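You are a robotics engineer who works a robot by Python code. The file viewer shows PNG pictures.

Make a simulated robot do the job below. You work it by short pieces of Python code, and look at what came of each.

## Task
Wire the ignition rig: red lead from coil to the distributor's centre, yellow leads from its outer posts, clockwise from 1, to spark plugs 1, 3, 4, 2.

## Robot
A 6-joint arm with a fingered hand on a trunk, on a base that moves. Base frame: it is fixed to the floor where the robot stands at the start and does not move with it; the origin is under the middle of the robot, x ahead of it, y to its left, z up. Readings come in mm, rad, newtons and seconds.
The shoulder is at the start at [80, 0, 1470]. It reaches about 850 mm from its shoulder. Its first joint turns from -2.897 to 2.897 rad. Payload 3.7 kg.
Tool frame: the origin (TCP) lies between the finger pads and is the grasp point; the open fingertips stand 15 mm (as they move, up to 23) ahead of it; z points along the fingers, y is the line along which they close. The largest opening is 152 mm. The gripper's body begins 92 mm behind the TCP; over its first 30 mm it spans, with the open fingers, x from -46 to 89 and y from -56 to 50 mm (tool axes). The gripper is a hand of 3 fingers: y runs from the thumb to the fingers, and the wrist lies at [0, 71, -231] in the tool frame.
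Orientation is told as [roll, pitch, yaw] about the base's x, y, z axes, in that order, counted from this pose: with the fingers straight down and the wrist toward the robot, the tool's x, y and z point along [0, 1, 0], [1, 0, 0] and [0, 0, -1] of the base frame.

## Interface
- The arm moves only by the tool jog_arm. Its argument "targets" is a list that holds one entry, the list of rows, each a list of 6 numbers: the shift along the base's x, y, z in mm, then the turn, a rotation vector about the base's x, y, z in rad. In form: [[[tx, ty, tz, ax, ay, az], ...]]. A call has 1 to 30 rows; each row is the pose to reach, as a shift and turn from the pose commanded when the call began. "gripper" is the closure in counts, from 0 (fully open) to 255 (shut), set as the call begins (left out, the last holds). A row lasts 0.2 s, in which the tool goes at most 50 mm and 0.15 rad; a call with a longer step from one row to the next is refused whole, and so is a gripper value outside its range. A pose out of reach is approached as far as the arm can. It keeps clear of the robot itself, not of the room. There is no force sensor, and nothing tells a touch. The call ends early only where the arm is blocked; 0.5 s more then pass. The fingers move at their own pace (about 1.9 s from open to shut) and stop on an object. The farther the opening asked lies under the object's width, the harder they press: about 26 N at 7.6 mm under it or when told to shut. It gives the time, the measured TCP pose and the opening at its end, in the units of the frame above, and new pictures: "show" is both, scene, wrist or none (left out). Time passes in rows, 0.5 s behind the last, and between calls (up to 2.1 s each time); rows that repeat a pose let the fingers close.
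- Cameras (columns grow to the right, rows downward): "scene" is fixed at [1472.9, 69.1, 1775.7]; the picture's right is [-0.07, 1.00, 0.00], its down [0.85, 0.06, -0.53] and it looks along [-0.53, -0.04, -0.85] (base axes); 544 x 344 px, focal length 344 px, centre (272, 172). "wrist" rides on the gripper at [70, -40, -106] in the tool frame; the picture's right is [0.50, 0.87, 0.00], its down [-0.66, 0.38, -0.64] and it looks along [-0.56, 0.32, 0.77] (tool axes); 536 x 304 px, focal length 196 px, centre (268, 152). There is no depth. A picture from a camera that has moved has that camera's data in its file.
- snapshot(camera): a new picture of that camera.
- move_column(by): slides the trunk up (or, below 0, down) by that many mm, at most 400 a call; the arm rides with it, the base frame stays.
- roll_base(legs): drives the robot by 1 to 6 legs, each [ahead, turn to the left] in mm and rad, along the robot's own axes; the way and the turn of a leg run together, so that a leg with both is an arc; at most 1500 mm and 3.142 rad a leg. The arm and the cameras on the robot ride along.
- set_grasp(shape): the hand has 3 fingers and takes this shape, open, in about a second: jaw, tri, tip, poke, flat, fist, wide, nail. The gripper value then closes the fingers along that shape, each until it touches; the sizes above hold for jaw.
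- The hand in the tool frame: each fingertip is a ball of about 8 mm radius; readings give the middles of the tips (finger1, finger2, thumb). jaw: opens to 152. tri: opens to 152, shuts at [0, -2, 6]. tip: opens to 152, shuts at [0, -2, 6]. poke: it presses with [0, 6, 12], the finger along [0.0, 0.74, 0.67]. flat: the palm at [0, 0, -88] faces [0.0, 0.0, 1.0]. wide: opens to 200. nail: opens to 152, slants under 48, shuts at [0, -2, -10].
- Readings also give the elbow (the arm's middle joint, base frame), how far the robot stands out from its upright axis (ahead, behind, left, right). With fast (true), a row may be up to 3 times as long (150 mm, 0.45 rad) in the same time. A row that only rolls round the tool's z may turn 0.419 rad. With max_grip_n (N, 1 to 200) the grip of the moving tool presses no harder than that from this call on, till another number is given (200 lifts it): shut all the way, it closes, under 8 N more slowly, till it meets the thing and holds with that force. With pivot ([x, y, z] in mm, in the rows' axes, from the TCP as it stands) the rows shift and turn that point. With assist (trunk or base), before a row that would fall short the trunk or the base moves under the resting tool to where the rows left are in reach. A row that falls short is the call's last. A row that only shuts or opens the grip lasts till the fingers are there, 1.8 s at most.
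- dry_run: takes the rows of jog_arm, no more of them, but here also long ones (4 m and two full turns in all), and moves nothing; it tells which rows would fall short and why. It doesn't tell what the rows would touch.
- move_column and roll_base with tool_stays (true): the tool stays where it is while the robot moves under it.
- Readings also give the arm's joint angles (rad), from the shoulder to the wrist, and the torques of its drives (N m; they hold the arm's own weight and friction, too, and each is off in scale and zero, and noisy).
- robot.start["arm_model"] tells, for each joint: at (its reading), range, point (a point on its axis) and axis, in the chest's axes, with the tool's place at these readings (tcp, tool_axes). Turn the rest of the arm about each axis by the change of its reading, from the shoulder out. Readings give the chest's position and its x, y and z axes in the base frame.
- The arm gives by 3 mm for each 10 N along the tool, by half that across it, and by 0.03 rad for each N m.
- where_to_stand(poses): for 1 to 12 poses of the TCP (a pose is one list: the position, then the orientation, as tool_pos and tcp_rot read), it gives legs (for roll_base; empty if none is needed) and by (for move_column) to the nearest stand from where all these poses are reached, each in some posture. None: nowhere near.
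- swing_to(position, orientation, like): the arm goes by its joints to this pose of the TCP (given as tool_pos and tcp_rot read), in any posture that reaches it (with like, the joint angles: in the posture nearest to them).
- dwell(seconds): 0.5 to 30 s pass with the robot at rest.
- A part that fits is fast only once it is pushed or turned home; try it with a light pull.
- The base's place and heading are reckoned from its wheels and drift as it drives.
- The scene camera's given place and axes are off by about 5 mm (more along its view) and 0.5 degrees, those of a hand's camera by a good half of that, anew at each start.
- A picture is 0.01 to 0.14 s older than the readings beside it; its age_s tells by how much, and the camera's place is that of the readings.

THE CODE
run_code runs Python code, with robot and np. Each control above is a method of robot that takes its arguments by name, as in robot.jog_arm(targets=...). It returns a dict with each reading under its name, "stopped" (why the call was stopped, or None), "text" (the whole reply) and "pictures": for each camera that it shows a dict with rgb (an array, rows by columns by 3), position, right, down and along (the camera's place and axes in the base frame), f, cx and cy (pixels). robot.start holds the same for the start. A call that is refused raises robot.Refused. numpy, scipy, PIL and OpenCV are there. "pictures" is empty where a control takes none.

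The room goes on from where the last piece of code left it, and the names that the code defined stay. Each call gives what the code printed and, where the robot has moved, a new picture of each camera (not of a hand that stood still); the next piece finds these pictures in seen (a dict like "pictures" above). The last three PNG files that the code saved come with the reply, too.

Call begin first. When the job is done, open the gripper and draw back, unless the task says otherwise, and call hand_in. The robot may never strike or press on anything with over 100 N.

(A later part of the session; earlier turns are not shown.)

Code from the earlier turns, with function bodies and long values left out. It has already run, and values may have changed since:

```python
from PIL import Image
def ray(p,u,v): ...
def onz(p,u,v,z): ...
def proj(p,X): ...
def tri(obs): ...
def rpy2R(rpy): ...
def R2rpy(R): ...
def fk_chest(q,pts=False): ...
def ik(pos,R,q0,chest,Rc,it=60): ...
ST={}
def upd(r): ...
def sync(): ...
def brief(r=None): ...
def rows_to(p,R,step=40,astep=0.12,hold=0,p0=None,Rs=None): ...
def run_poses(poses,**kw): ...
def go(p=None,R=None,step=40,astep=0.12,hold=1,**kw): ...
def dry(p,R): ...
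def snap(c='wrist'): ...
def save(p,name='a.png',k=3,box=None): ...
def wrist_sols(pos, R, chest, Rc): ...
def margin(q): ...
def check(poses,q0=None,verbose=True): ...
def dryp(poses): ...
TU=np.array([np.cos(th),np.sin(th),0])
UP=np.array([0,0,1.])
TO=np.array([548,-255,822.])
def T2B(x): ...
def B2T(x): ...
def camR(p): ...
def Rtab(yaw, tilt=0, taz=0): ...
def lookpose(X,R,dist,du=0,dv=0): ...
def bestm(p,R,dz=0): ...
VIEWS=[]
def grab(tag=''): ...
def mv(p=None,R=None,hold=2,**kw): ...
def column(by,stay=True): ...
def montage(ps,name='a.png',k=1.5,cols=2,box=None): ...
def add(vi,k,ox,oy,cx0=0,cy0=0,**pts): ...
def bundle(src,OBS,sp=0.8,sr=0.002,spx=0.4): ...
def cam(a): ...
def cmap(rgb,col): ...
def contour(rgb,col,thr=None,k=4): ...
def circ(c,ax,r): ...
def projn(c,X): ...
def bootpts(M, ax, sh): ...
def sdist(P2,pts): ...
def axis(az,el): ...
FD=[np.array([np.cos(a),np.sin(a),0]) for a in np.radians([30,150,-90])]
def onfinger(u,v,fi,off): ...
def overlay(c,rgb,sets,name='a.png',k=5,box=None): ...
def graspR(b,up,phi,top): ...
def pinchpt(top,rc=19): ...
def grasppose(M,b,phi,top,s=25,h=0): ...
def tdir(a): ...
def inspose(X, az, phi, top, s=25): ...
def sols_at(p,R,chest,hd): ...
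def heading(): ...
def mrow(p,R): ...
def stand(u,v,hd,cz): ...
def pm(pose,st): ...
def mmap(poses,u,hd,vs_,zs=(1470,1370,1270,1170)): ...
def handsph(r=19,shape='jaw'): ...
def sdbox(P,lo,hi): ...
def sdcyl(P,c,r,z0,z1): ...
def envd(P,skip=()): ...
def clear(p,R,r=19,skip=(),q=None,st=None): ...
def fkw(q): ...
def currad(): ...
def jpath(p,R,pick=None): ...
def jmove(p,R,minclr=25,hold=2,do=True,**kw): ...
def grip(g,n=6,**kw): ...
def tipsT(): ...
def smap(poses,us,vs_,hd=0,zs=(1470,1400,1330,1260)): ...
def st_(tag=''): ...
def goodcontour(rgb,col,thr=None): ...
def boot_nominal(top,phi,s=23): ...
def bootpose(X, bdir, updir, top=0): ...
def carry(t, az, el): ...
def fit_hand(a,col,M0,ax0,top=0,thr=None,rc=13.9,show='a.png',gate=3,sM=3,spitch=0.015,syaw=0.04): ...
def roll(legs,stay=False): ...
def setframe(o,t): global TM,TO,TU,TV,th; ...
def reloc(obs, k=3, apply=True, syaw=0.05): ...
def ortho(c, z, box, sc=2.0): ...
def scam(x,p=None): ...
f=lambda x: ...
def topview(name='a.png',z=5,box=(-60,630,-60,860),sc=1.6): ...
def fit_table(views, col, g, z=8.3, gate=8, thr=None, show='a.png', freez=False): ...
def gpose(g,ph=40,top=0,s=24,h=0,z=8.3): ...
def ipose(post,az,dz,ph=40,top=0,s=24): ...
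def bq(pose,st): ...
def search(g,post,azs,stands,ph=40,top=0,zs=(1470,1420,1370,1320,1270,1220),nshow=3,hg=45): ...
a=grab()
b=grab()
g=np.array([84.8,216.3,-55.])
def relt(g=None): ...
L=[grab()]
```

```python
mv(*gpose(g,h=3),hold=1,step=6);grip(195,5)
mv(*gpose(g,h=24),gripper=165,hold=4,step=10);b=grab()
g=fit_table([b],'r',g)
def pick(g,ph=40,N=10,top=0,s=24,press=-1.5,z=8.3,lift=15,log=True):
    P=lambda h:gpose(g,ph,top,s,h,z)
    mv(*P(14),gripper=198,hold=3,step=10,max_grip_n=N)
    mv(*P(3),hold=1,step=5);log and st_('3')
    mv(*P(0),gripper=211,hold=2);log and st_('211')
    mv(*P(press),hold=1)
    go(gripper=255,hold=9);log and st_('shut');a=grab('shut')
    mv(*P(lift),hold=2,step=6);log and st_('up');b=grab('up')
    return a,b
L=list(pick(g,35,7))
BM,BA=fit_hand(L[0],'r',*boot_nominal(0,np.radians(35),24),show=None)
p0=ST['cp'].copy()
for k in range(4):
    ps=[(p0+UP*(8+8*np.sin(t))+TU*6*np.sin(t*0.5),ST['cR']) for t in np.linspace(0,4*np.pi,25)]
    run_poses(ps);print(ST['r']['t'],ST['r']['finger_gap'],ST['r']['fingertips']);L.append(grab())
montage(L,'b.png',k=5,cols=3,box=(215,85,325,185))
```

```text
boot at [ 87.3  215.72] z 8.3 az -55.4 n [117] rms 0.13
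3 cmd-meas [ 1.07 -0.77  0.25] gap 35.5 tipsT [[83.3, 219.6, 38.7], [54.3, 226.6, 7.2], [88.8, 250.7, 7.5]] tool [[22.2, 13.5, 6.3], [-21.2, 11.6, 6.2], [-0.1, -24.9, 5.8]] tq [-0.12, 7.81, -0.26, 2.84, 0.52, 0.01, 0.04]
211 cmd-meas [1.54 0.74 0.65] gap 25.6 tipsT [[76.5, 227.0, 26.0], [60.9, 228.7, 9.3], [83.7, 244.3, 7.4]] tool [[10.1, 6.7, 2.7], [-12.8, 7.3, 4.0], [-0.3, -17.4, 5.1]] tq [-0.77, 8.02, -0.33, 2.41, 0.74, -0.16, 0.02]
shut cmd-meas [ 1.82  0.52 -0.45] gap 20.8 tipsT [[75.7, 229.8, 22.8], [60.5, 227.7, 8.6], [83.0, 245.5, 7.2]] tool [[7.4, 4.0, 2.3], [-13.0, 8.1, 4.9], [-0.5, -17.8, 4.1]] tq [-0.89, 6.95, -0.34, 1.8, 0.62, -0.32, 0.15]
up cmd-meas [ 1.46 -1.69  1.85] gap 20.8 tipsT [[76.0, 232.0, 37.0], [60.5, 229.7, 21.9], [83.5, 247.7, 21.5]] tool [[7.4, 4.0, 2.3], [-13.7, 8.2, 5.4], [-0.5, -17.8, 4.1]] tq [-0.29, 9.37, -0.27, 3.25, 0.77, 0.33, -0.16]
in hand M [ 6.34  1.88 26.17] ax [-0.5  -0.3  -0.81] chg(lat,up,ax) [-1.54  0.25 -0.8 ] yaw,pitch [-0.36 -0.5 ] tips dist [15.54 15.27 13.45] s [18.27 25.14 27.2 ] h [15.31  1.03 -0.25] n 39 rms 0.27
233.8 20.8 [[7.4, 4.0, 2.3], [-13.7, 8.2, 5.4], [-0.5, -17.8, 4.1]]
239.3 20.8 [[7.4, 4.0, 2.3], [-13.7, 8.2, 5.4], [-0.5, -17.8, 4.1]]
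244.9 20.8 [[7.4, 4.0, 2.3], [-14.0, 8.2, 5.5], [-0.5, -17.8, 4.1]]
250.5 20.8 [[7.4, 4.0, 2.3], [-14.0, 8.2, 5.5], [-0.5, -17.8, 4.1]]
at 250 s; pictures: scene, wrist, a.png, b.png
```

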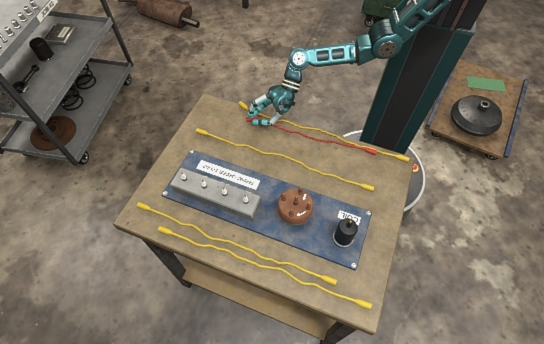

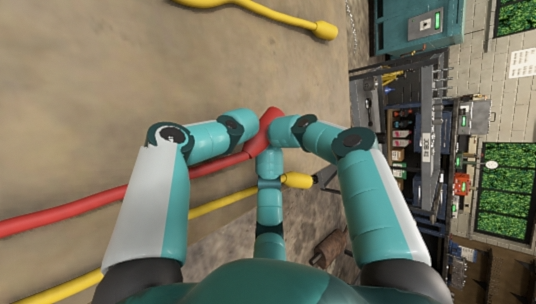

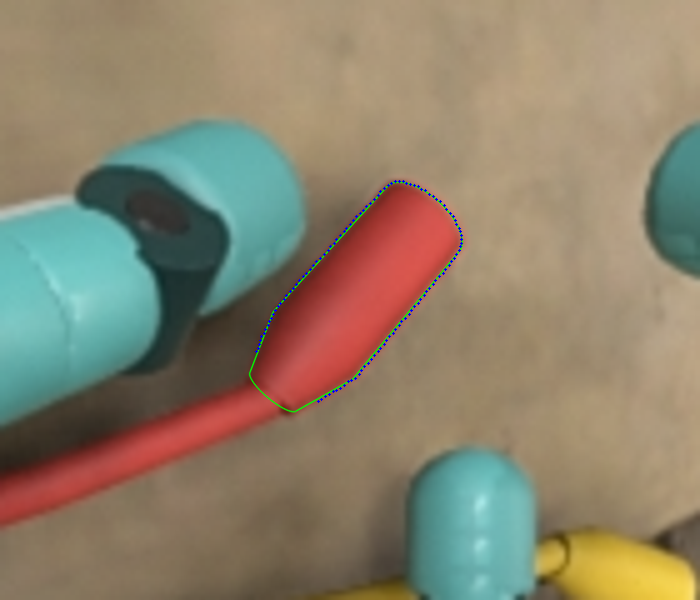

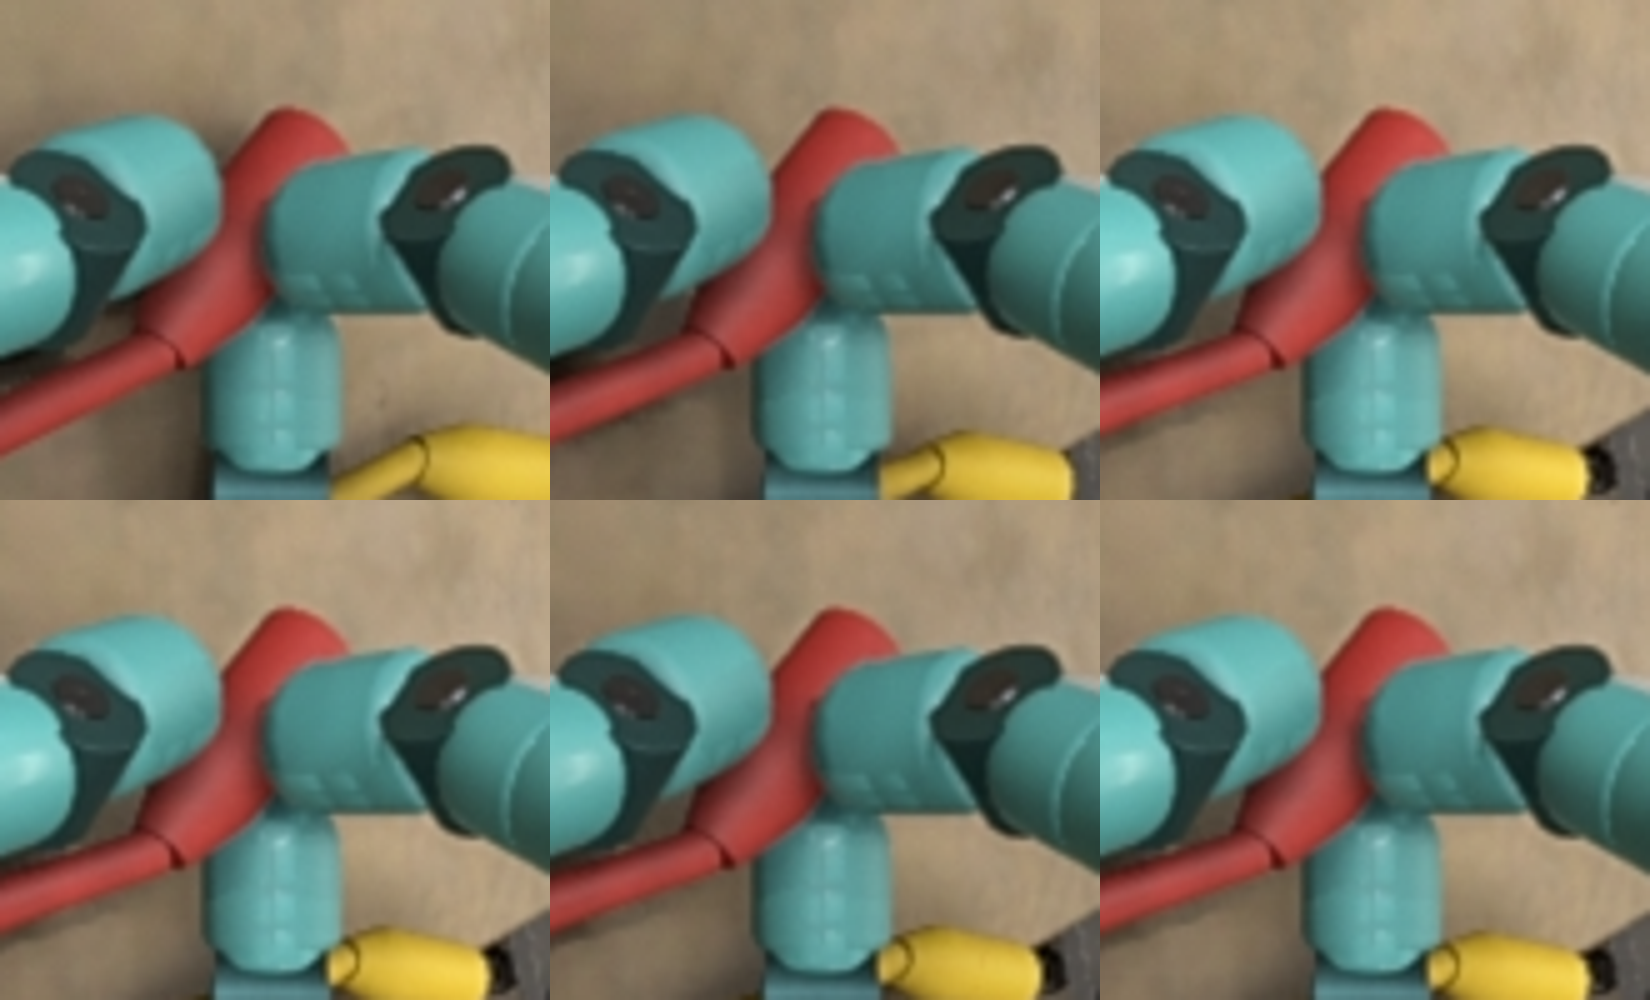

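```python
sc=snap('scene');save(sc,'a.png',10,(215,80,335,150))
c=cam(L[-1]);Image.fromarray(ortho(c,8,(-30,130,100,330),5)).save('b.png')
c=cam(VIEWS[29]);Image.fromarray(ortho(c,8,(-30,130,100,330),5)).save('c.png')
```

```text
at 250 s; pictures: a.png, b.png, c.png
```

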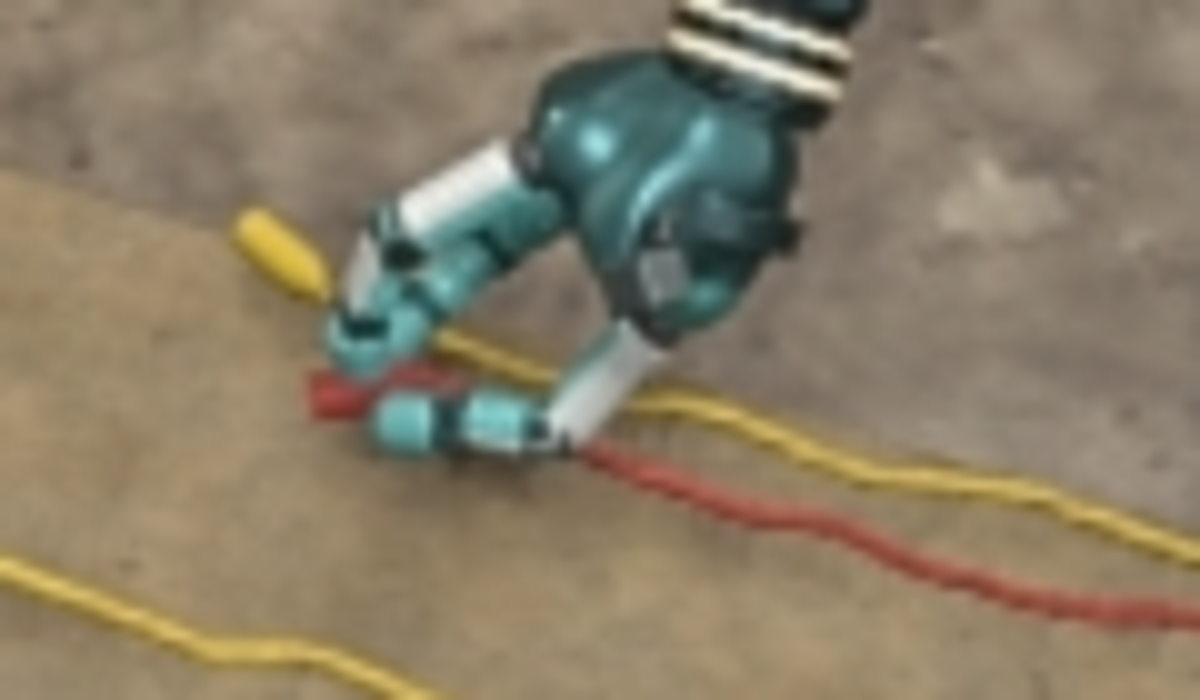

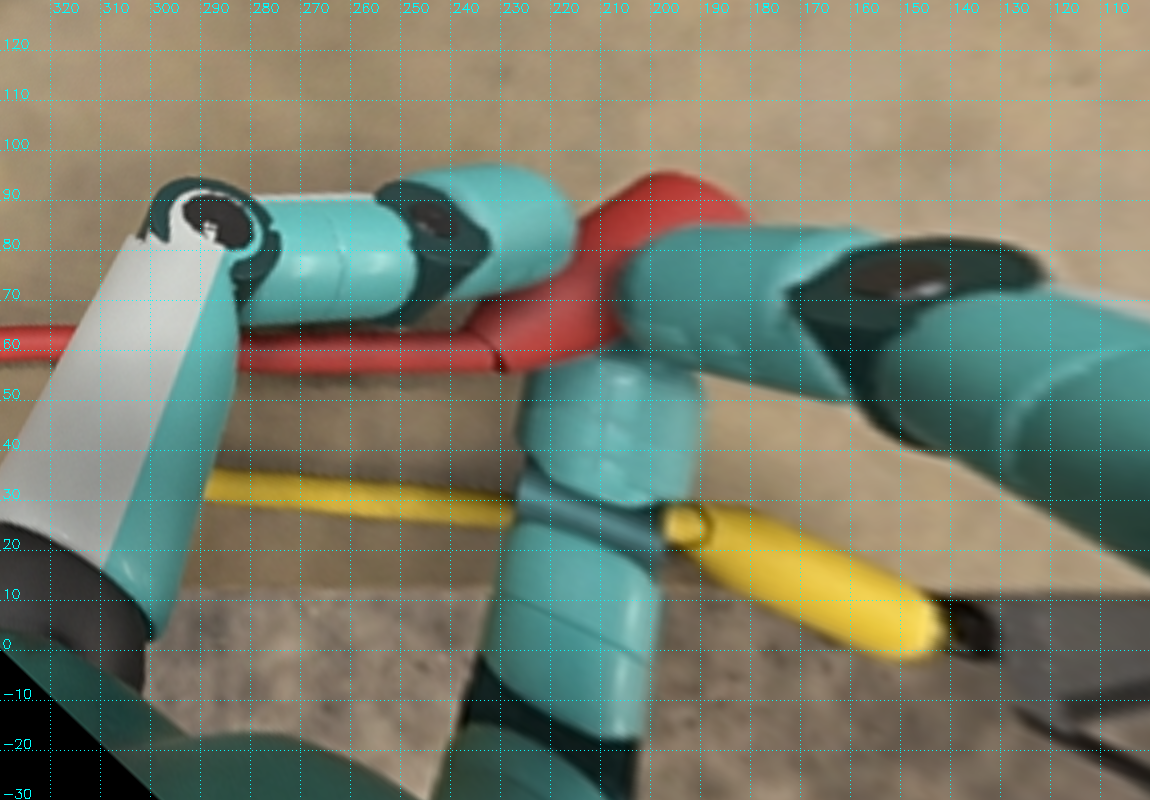

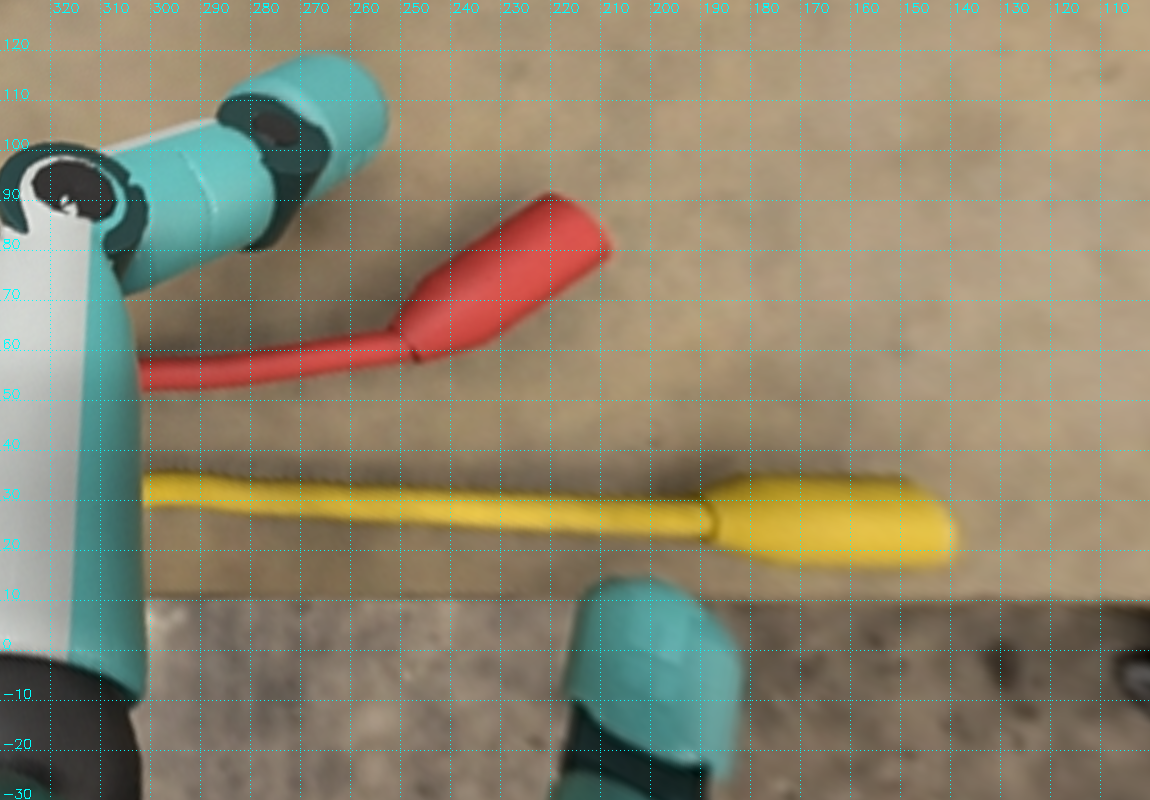

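```python
def place(g,ph=35,top=0,s=24,z=8.3):
    P=lambda h:gpose(g,ph,top,s,h,z)
    mv(*P(15),step=8,astep=0.05,hold=0);mv(*P(2.5),step=5,hold=1);grip(200,5)
    mv(*P(25),step=8,hold=1)
place(np.array([140,205,-65.]))
mv(ST['cp']+[0,0,30],gripper=120)
gy=np.array([4,153,-123.])
print(bestm(*gpose(gy,35)),bestm(*gpose(gy,35,h=45)))
jmove(*gpose(gy,35,h=45),hold=3);a=grab()
gy=fit_table([a],'y',gy);save(a,'b.png')
```

```text
(-1, None) (np.float64(0.6268961342136813), array([ 0.96,  0.65,  0.  ,  0.66, -0.41, -0.59,  2.23]))
jpath 11 clear (8.6, 'table', 24) box [ 17. 173.  45.] [112. 219.  63.] q [ 0.96  0.65  0.    0.66 -0.41 -0.59  2.23]
Traceback (most recent call last):
  File "code45", line 10, in <module>
    jmove(*gpose(gy,35,h=45),hold=3);a=grab()
    ~~~~~^^^^^^^^^^^^^^^^^^^^^^^^^^^
  File "code23", line 50, in jmove
    if cl[0]<minclr: raise Exception('too close')
                     ^^^^^^^^^^^^^^^^^^^^^^^^^^^^
Exception: too close
at 258 s; pictures: scene, wrist
```

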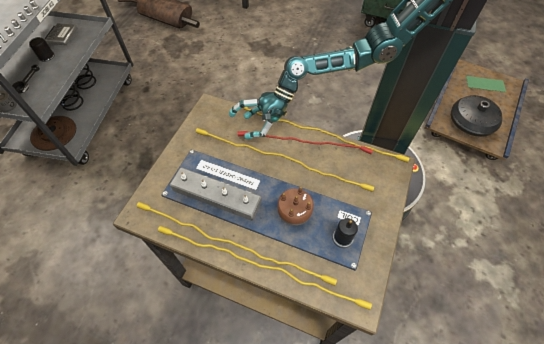

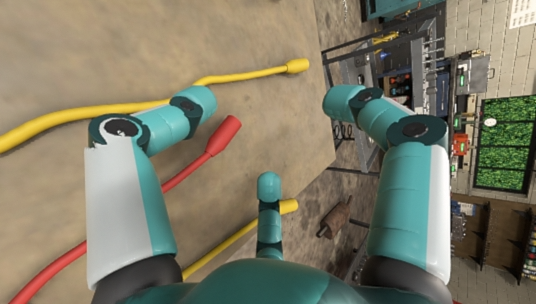

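```python
mv(ST['cp']+[0,0,45]);column(-70)
print(bestm(*gpose(gy,35)),bestm(*gpose(gy,35,h=45)))
jmove(*gpose(gy,35,h=90),hold=0);mv(*gpose(gy,35,h=45),hold=3);a=grab()
gy=fit_table([a],'y',gy);save(a,'b.png')
```

```text
(np.float64(0.8119256723573919), array([ 0.97,  0.6 ,  0.  ,  0.85, -0.34, -0.71,  2.13])) (np.float64(0.9523367984070727), array([ 0.97,  0.57,  0.  ,  1.08, -0.28, -0.9 ,  2.05]))
jpath 10 clear (61.0, 'table', 24) box [ 17. 173.  95.] [115. 218. 109.] q [ 0.97  0.58  0.    1.24 -0.25 -1.06  2.  ]
boot at [  8.03 152.73] z 8.3 az -115.1 n [115] rms 0.21
at 264 s; pictures: scene, wrist, a.png, b.png
```

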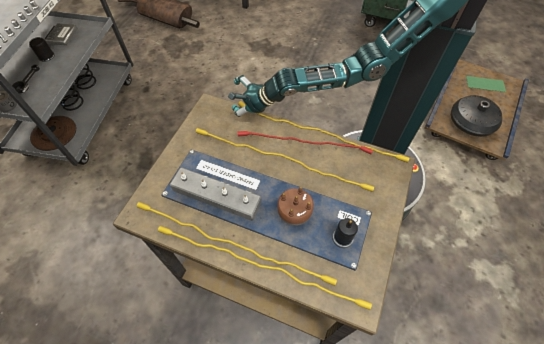

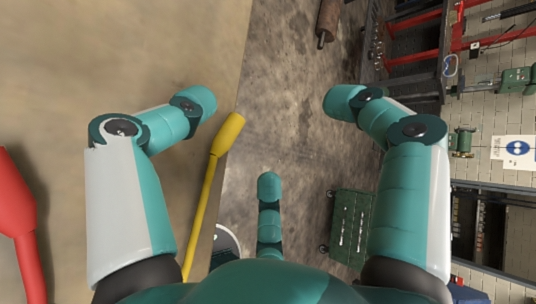

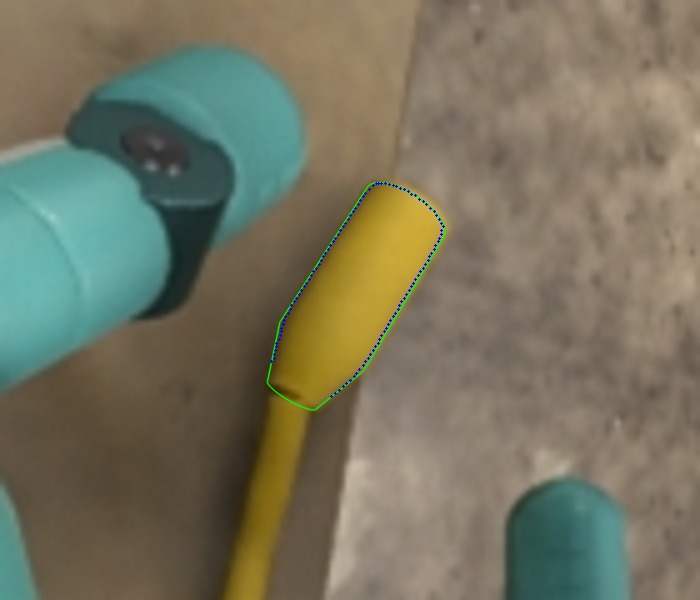

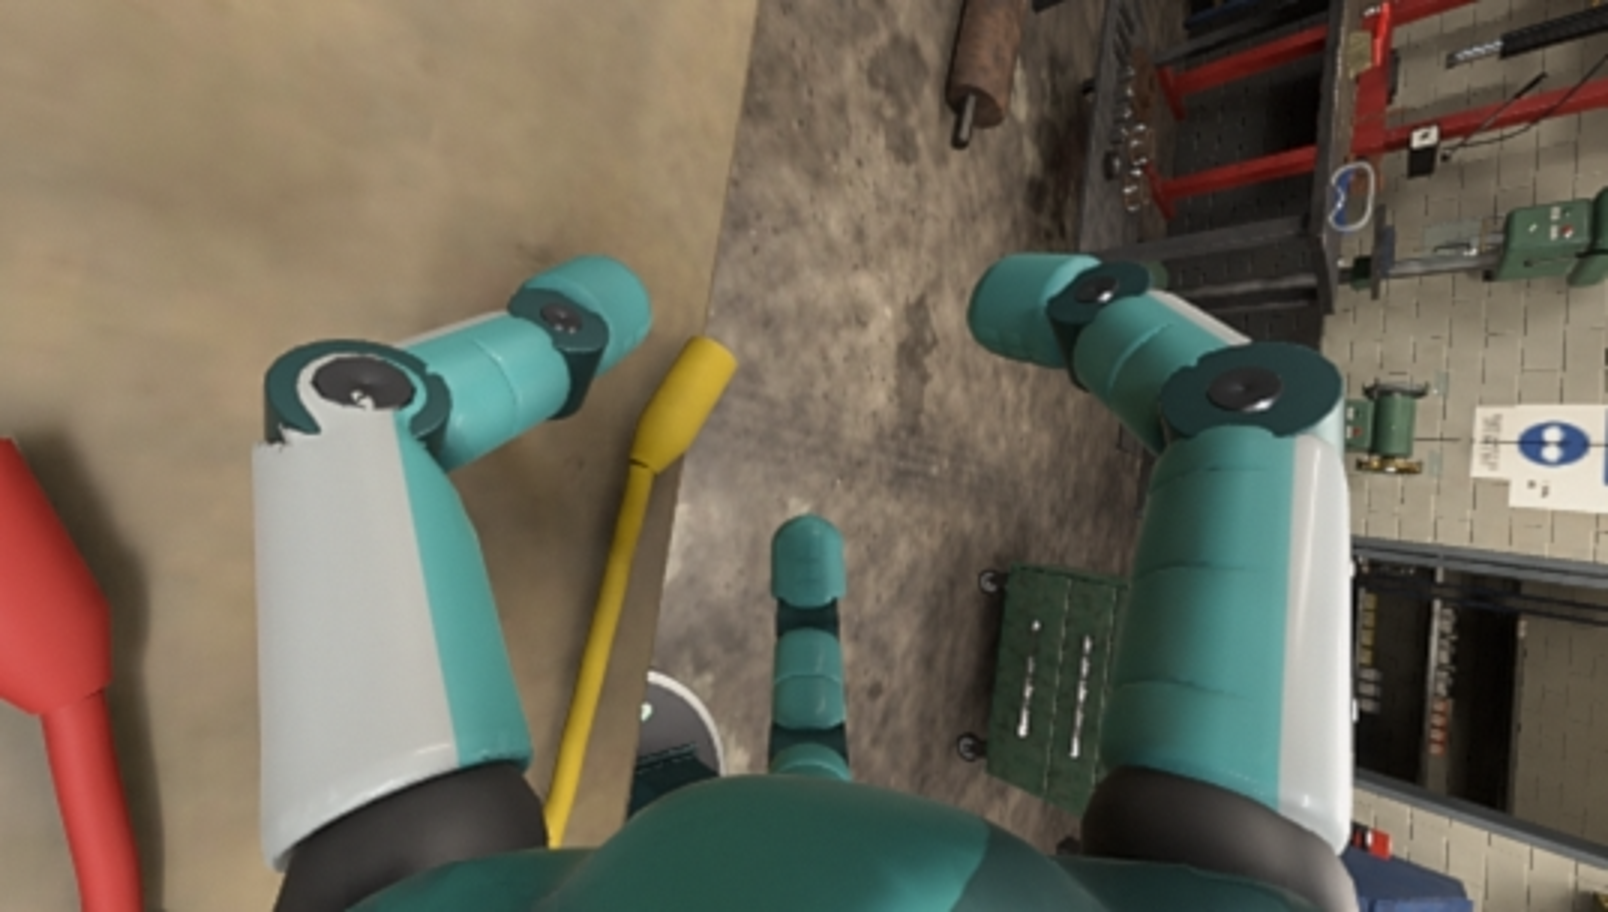

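```python
mv(*gpose(gy,35,h=24),gripper=165,hold=4,step=10);b=grab()
gy=fit_table([b],'y',gy,thr=0.33)
L=list(pick(gy,35,7))
montage(L,'b.png',k=5,cols=2,box=(200,70,340,200))
```

```text
boot at [  7.99 152.4 ] z 8.3 az -114.9 n [116] rms 0.18
3 cmd-meas [ 0.13 -2.34 -0.45] gap 33.9 tipsT [[10.1, 159.4, 39.2], [0.0, 188.0, 8.9], [38.2, 169.7, 8.3]] tool [[21.9, 12.6, 5.7], [-21.0, 12.2, 5.4], [0.1, -24.5, 5.9]] tq [-0.07, 10.61, -0.22, 3.62, -0.19, 0.63, -0.1]
211 cmd-meas [-0.46 -1.48  0.95] gap 26.5 tipsT [[15.2, 167.5, 25.9], [7.3, 182.5, 7.9], [33.7, 171.6, 8.2]] tool [[10.8, 5.8, 2.6], [-13.8, 7.1, 4.5], [0.1, -17.8, 3.2]] tq [-0.21, 10.35, -0.23, 3.77, -0.24, 0.58, -0.14]
shut cmd-meas [ 0.41  0.78 -0.65] gap 20.0 tipsT [[14.4, 165.9, 24.4], [5.4, 180.4, 7.9], [31.3, 168.3, 7.1]] tool [[9.2, 5.1, 3.0], [-14.3, 8.0, 4.8], [-0.5, -17.0, 5.2]] tq [-0.07, 10.55, -0.34, 3.55, -0.24, 0.54, -0.1]
up cmd-meas [-0.28 -0.37 -0.75] gap 19.6 tipsT [[14.9, 168.9, 41.1], [6.1, 181.6, 24.5], [31.3, 168.3, 23.2]] tool [[8.0, 5.6, 1.6], [-14.3, 8.0, 4.8], [-0.2, -16.7, 6.6]] tq [-0.19, 10.23, -0.32, 3.87, -0.3, 0.56, -0.12]
at 273 s; pictures: scene, wrist, a.png, b.png
```

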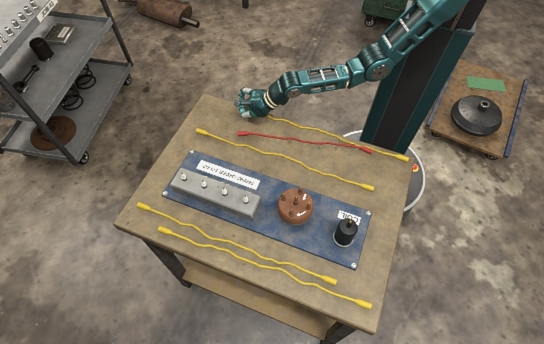

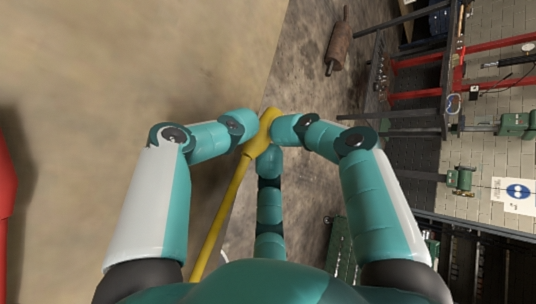

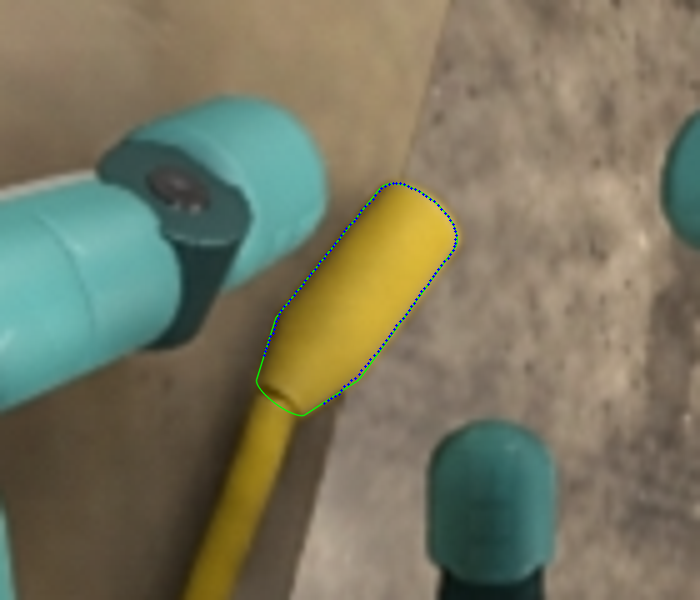

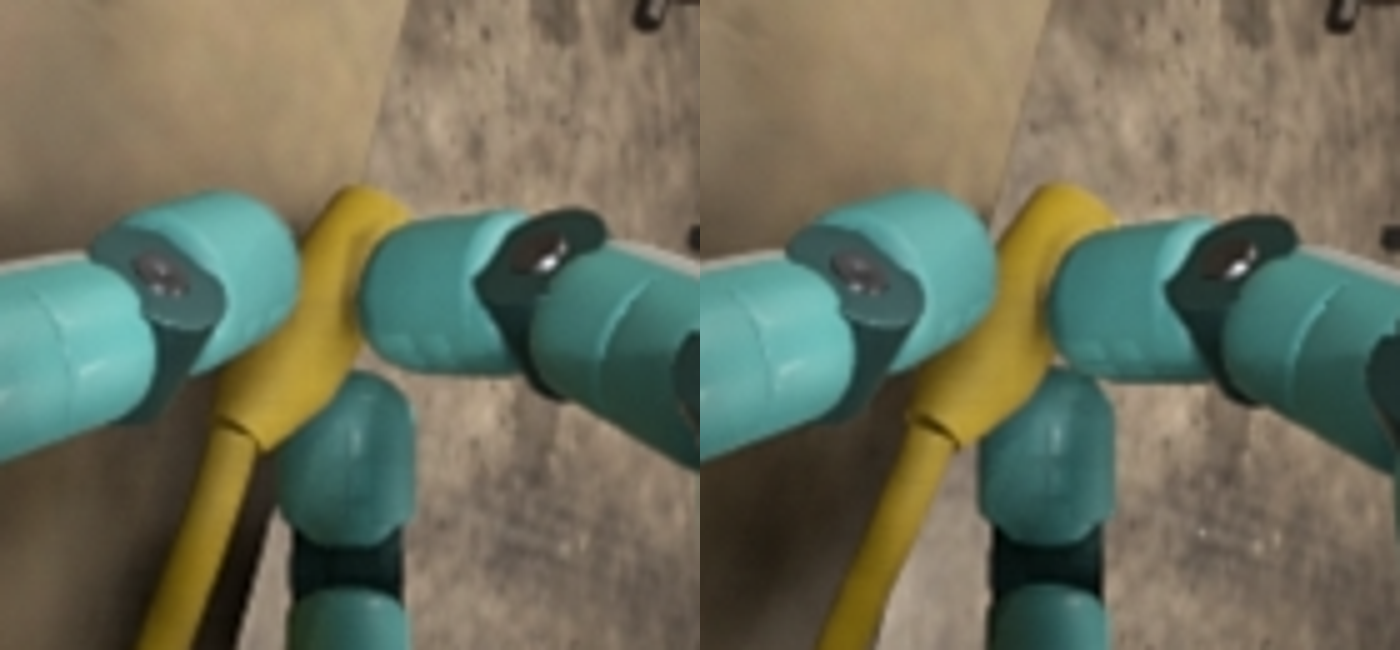

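```python
mv(*gpose(np.array([35,140,-100.]),35,h=40),step=10,astep=0.05,hold=0)
mv(*gpose(np.array([65,100,-85.]),35,h=30),step=10,astep=0.05,hold=0)
place(np.array([68,95,-85.]))
mv(ST['cp']+[0,0,60],gripper=170)
mv(ST['cp']+[0,0,60]-TU*150)
topview(box=(-40,400,0,820),sc=2)
```

```text
at 285 s; pictures: scene, wrist, a.png
```

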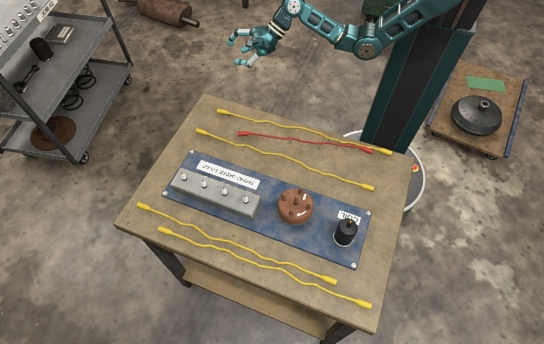

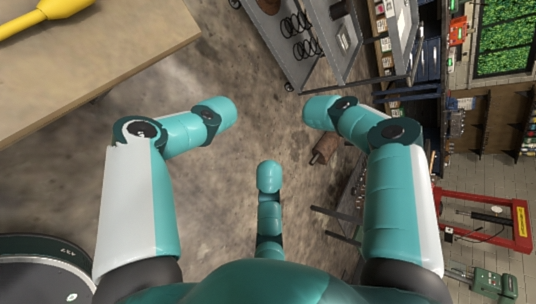

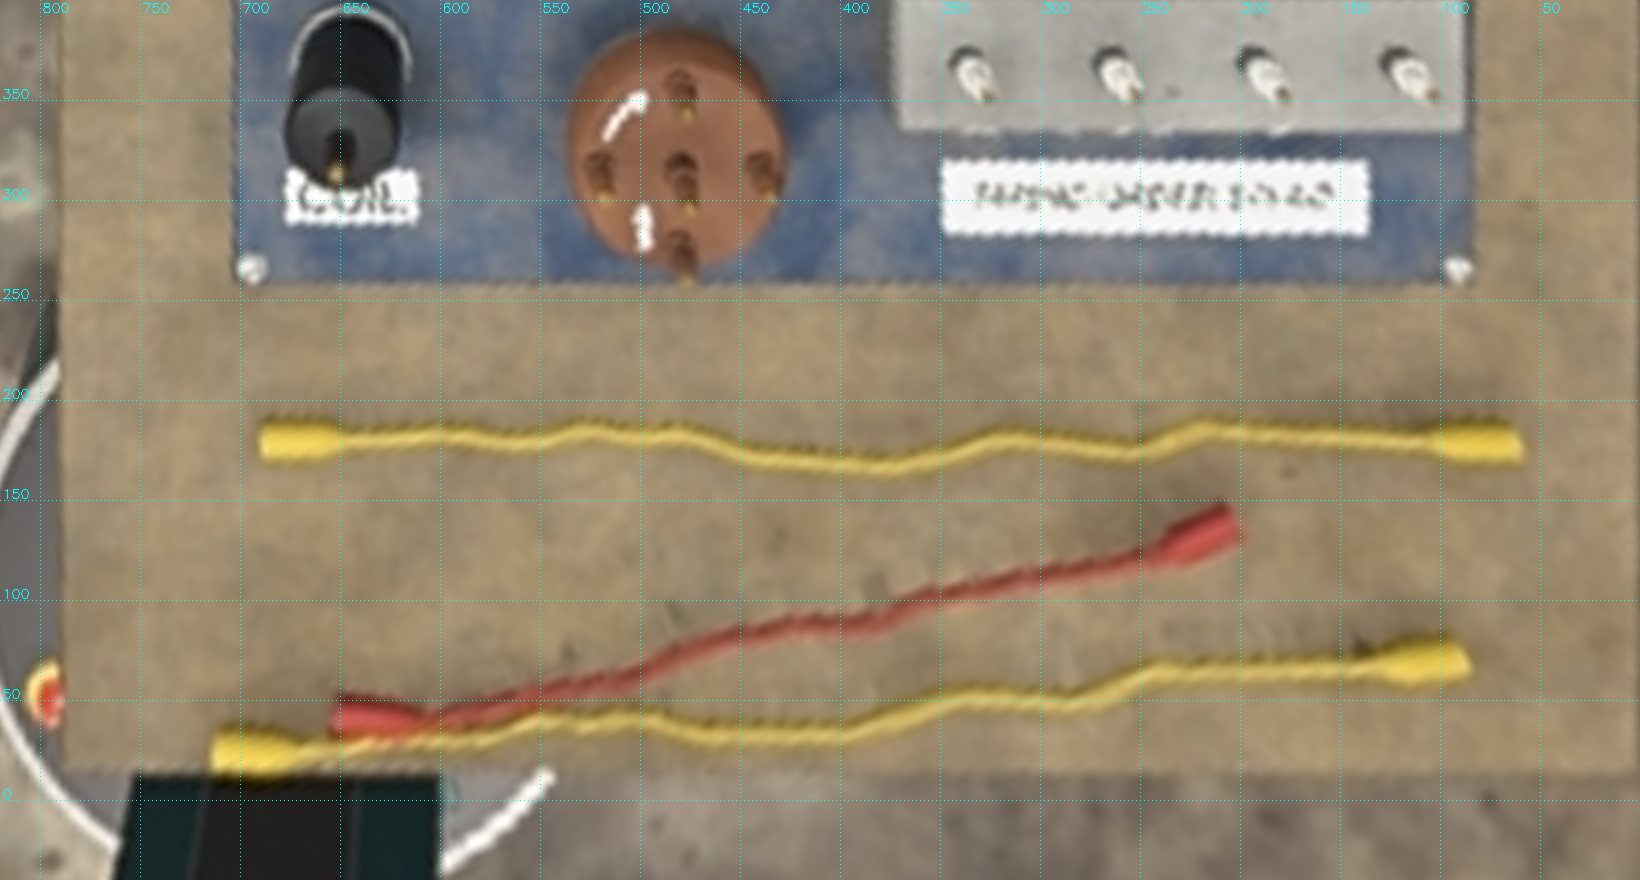

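```python
mv(ST['cp']+TU*120+UP*60);column(140)
jmove(T2B([60,620,130]),Rtab(2.5,0,0),gripper=0,hold=1)
mv(T2B([45,650,75]),Rtab(2.5,0,0),hold=3);a=grab();brief()
gl=fit_table([a],'r',[40,655,95]);gy1=fit_table([a],'y',[23,715,90],thr=0.33,show=None)
Image.fromarray(ortho(cam(a),5,(-20,200,540,780),5)).save('b.png')
```

```text
jpath 39 clear (88.5, 'DN', 24) box [ 52. 126. 128.] [247. 624. 247.] q [ 0.32 -0.15  0.    2.08 -0.24 -1.27 -2.79]
pos [784.3, 356.2, 899.6] rot [0.001, -0.002, 2.192] gap 152.0 q [0.208, -0.229, 0.0, 1.946, -0.332, -1.1, -2.616] stop None
boot at [ 44.71 653.08] z 8.3 az 82.0 n [130] rms 0.33
boot at [ 28.   712.58] z 8.3 az 85.8 n [98] rms 0.16
at 299 s; pictures: scene, wrist, a.png, b.png
```

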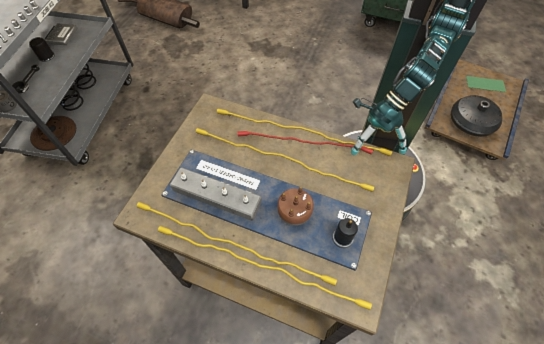

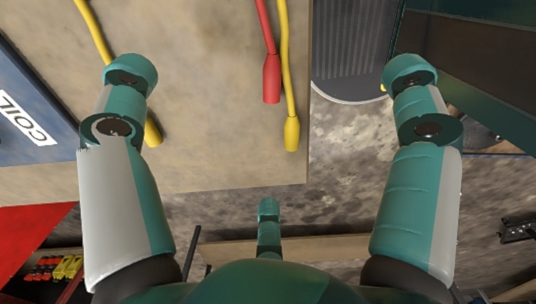

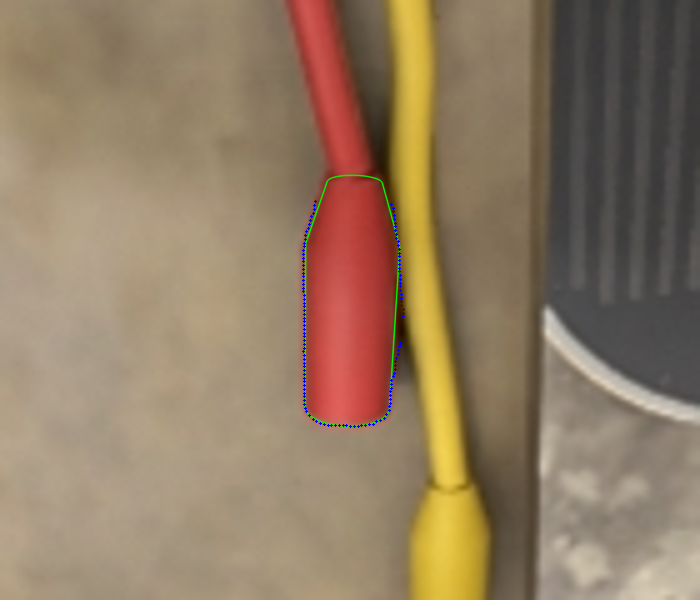

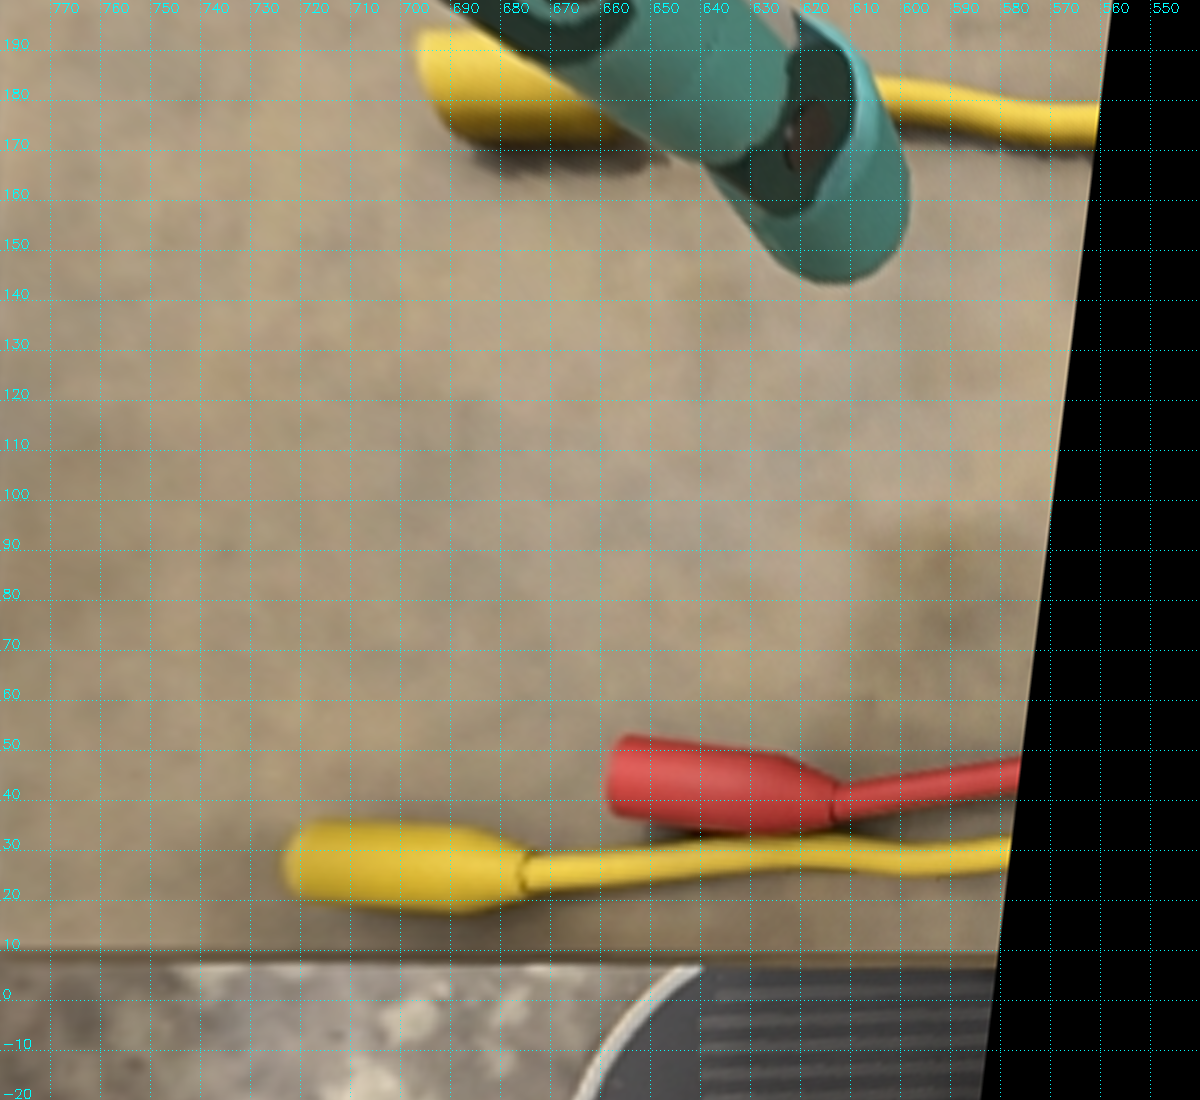

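```python
Rp=Rtab(2.094,0,0)
print([B2T(TO+Rp@d)[:2] for d in FD],bestm(T2B([10,640,24]),Rp),bestm(T2B([90,640,18]),Rp))
mv(T2B([12,640,60]),Rp,gripper=255,max_grip_n=10,hold=9)
mv(T2B([12,640,24.5]),Rp,step=10,hold=2);st_();L=[grab()]
for u in (28,40):
    mv(T2B([u,640,24.5]),Rp,step=4,hold=1);st_(u);L.append(grab())
montage(L,'a.png',k=3,cols=2,box=(130,20,400,230))
```

```text
[array([-1.,  0.]), array([0.5 , 0.87]), array([ 0.5 , -0.87])] (np.float64(0.7970423861453138), array([ 0.18, -0.26,  0.  ,  1.77, -0.6 , -1.11, -2.08])) (np.float64(0.8848681695597662), array([ 0.13, -0.03,  0.  ,  1.53, -0.62, -1.12, -2.03]))
 cmd-meas [-1.94 -0.35 -1.25] gap 31.9 tipsT [[-6.9, 641.2, 20.1], [24.8, 659.5, 19.1], [27.0, 617.6, 19.9]] tool [[17.6, 11.1, 5.7], [-19.0, 11.2, 6.7], [0.0, -26.2, 5.8]] tq [-0.35, 1.74, -0.37, 3.47, -0.44, 0.2, -0.02]
28 cmd-meas [ 0.98 -1.07 -2.05] gap 0.0 tipsT [[19.3, 641.3, 18.4], [30.4, 647.3, 18.8], [31.3, 633.5, 19.1]] tool [[6.6, 4.0, 8.2], [-6.0, 3.7, 7.8], [0.0, -8.7, 7.4]] tq [-0.13, 2.21, -0.21, 3.65, -0.43, 0.23, -0.03]
40 cmd-meas [-0.84  0.61 -1.25] gap 0.0 tipsT [[33.8, 639.0, 19.2], [44.6, 644.5, 18.3], [44.9, 633.3, 20.0]] tool [[6.3, 3.2, 6.6], [-5.8, 2.5, 7.5], [-0.5, -7.3, 5.7]] tq [-0.53, 3.19, -0.22, 3.18, -0.44, 0.18, 0.03]
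at 307 s; pictures: scene, wrist, a.png
```

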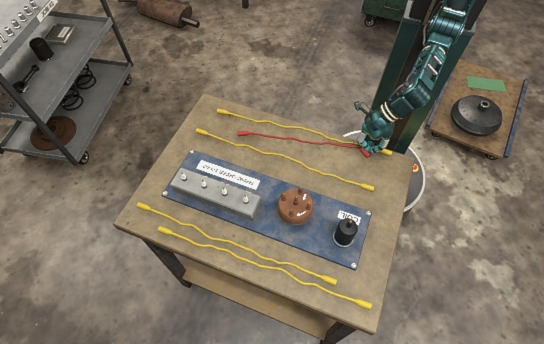

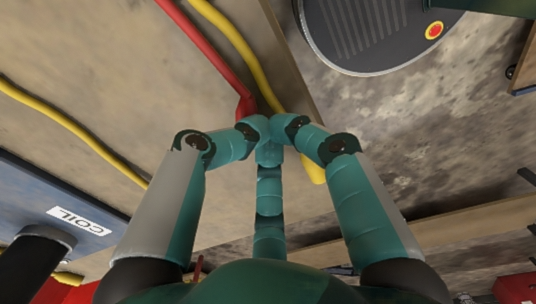

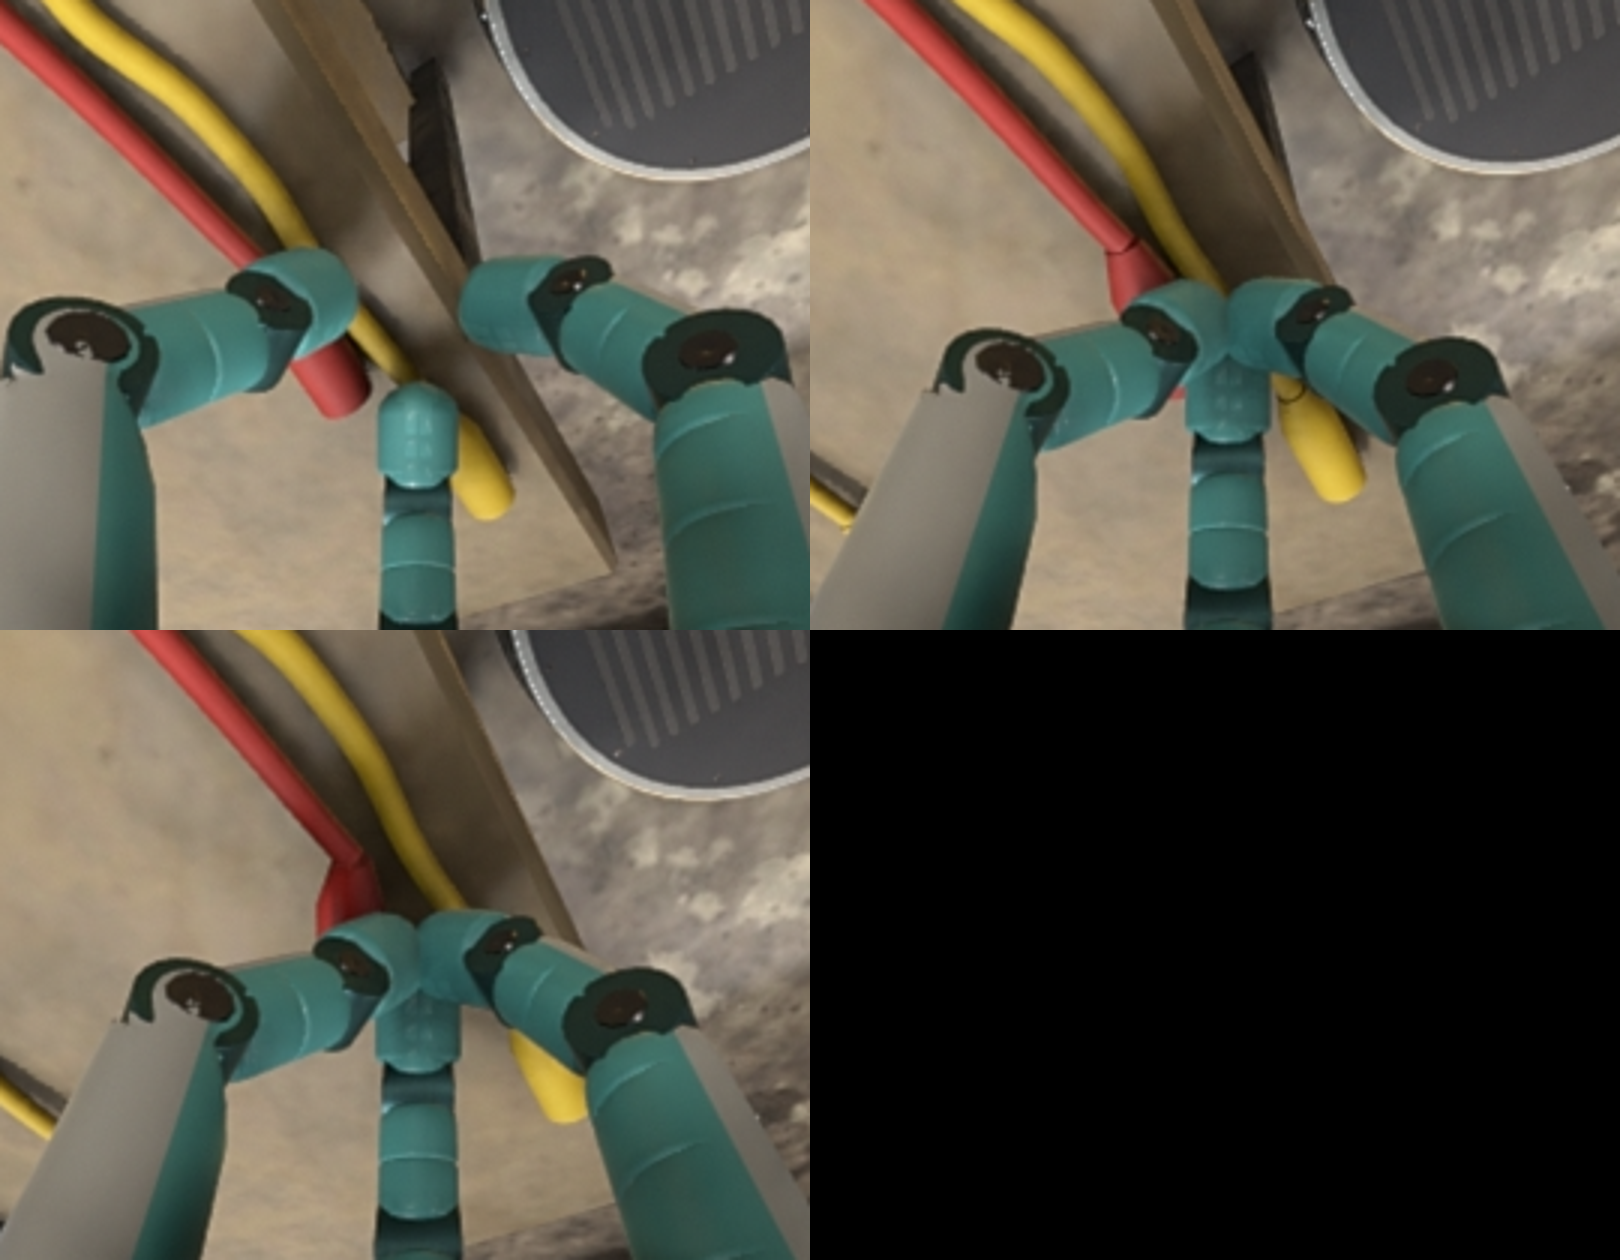

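```python
mv(T2B([50,632,23]),Rp,step=4,hold=0)
mv(T2B([58,630,19]),Rp,step=4,hold=0)
mv(T2B([80,630,19]),Rp,step=4,hold=1);st_()
mv(T2B([72,630,22]),Rp,step=4,hold=0)
mv(T2B([60,650,80]),Rp,step=15,hold=0)
mv(T2B([60,650,85]),Rtab(2.5,0,0),gripper=0,max_grip_n=200,hold=8);a=grab()
Image.fromarray(ortho(cam(a),5,(-20,200,540,780),5)).save('b.png')
```

```text
cmd-meas [-1.87 -0.68 -2.15] gap 0.0 tipsT [[74.8, 630.4, 14.6], [85.7, 635.8, 13.7], [85.3, 624.6, 15.4]] tool [[6.3, 3.2, 6.6], [-5.8, 2.5, 7.5], [0.0, -7.0, 5.7]] tq [-0.53, 4.48, -0.24, 3.46, -0.46, 0.23, 0.02]
at 316 s; pictures: scene, wrist, b.png
```

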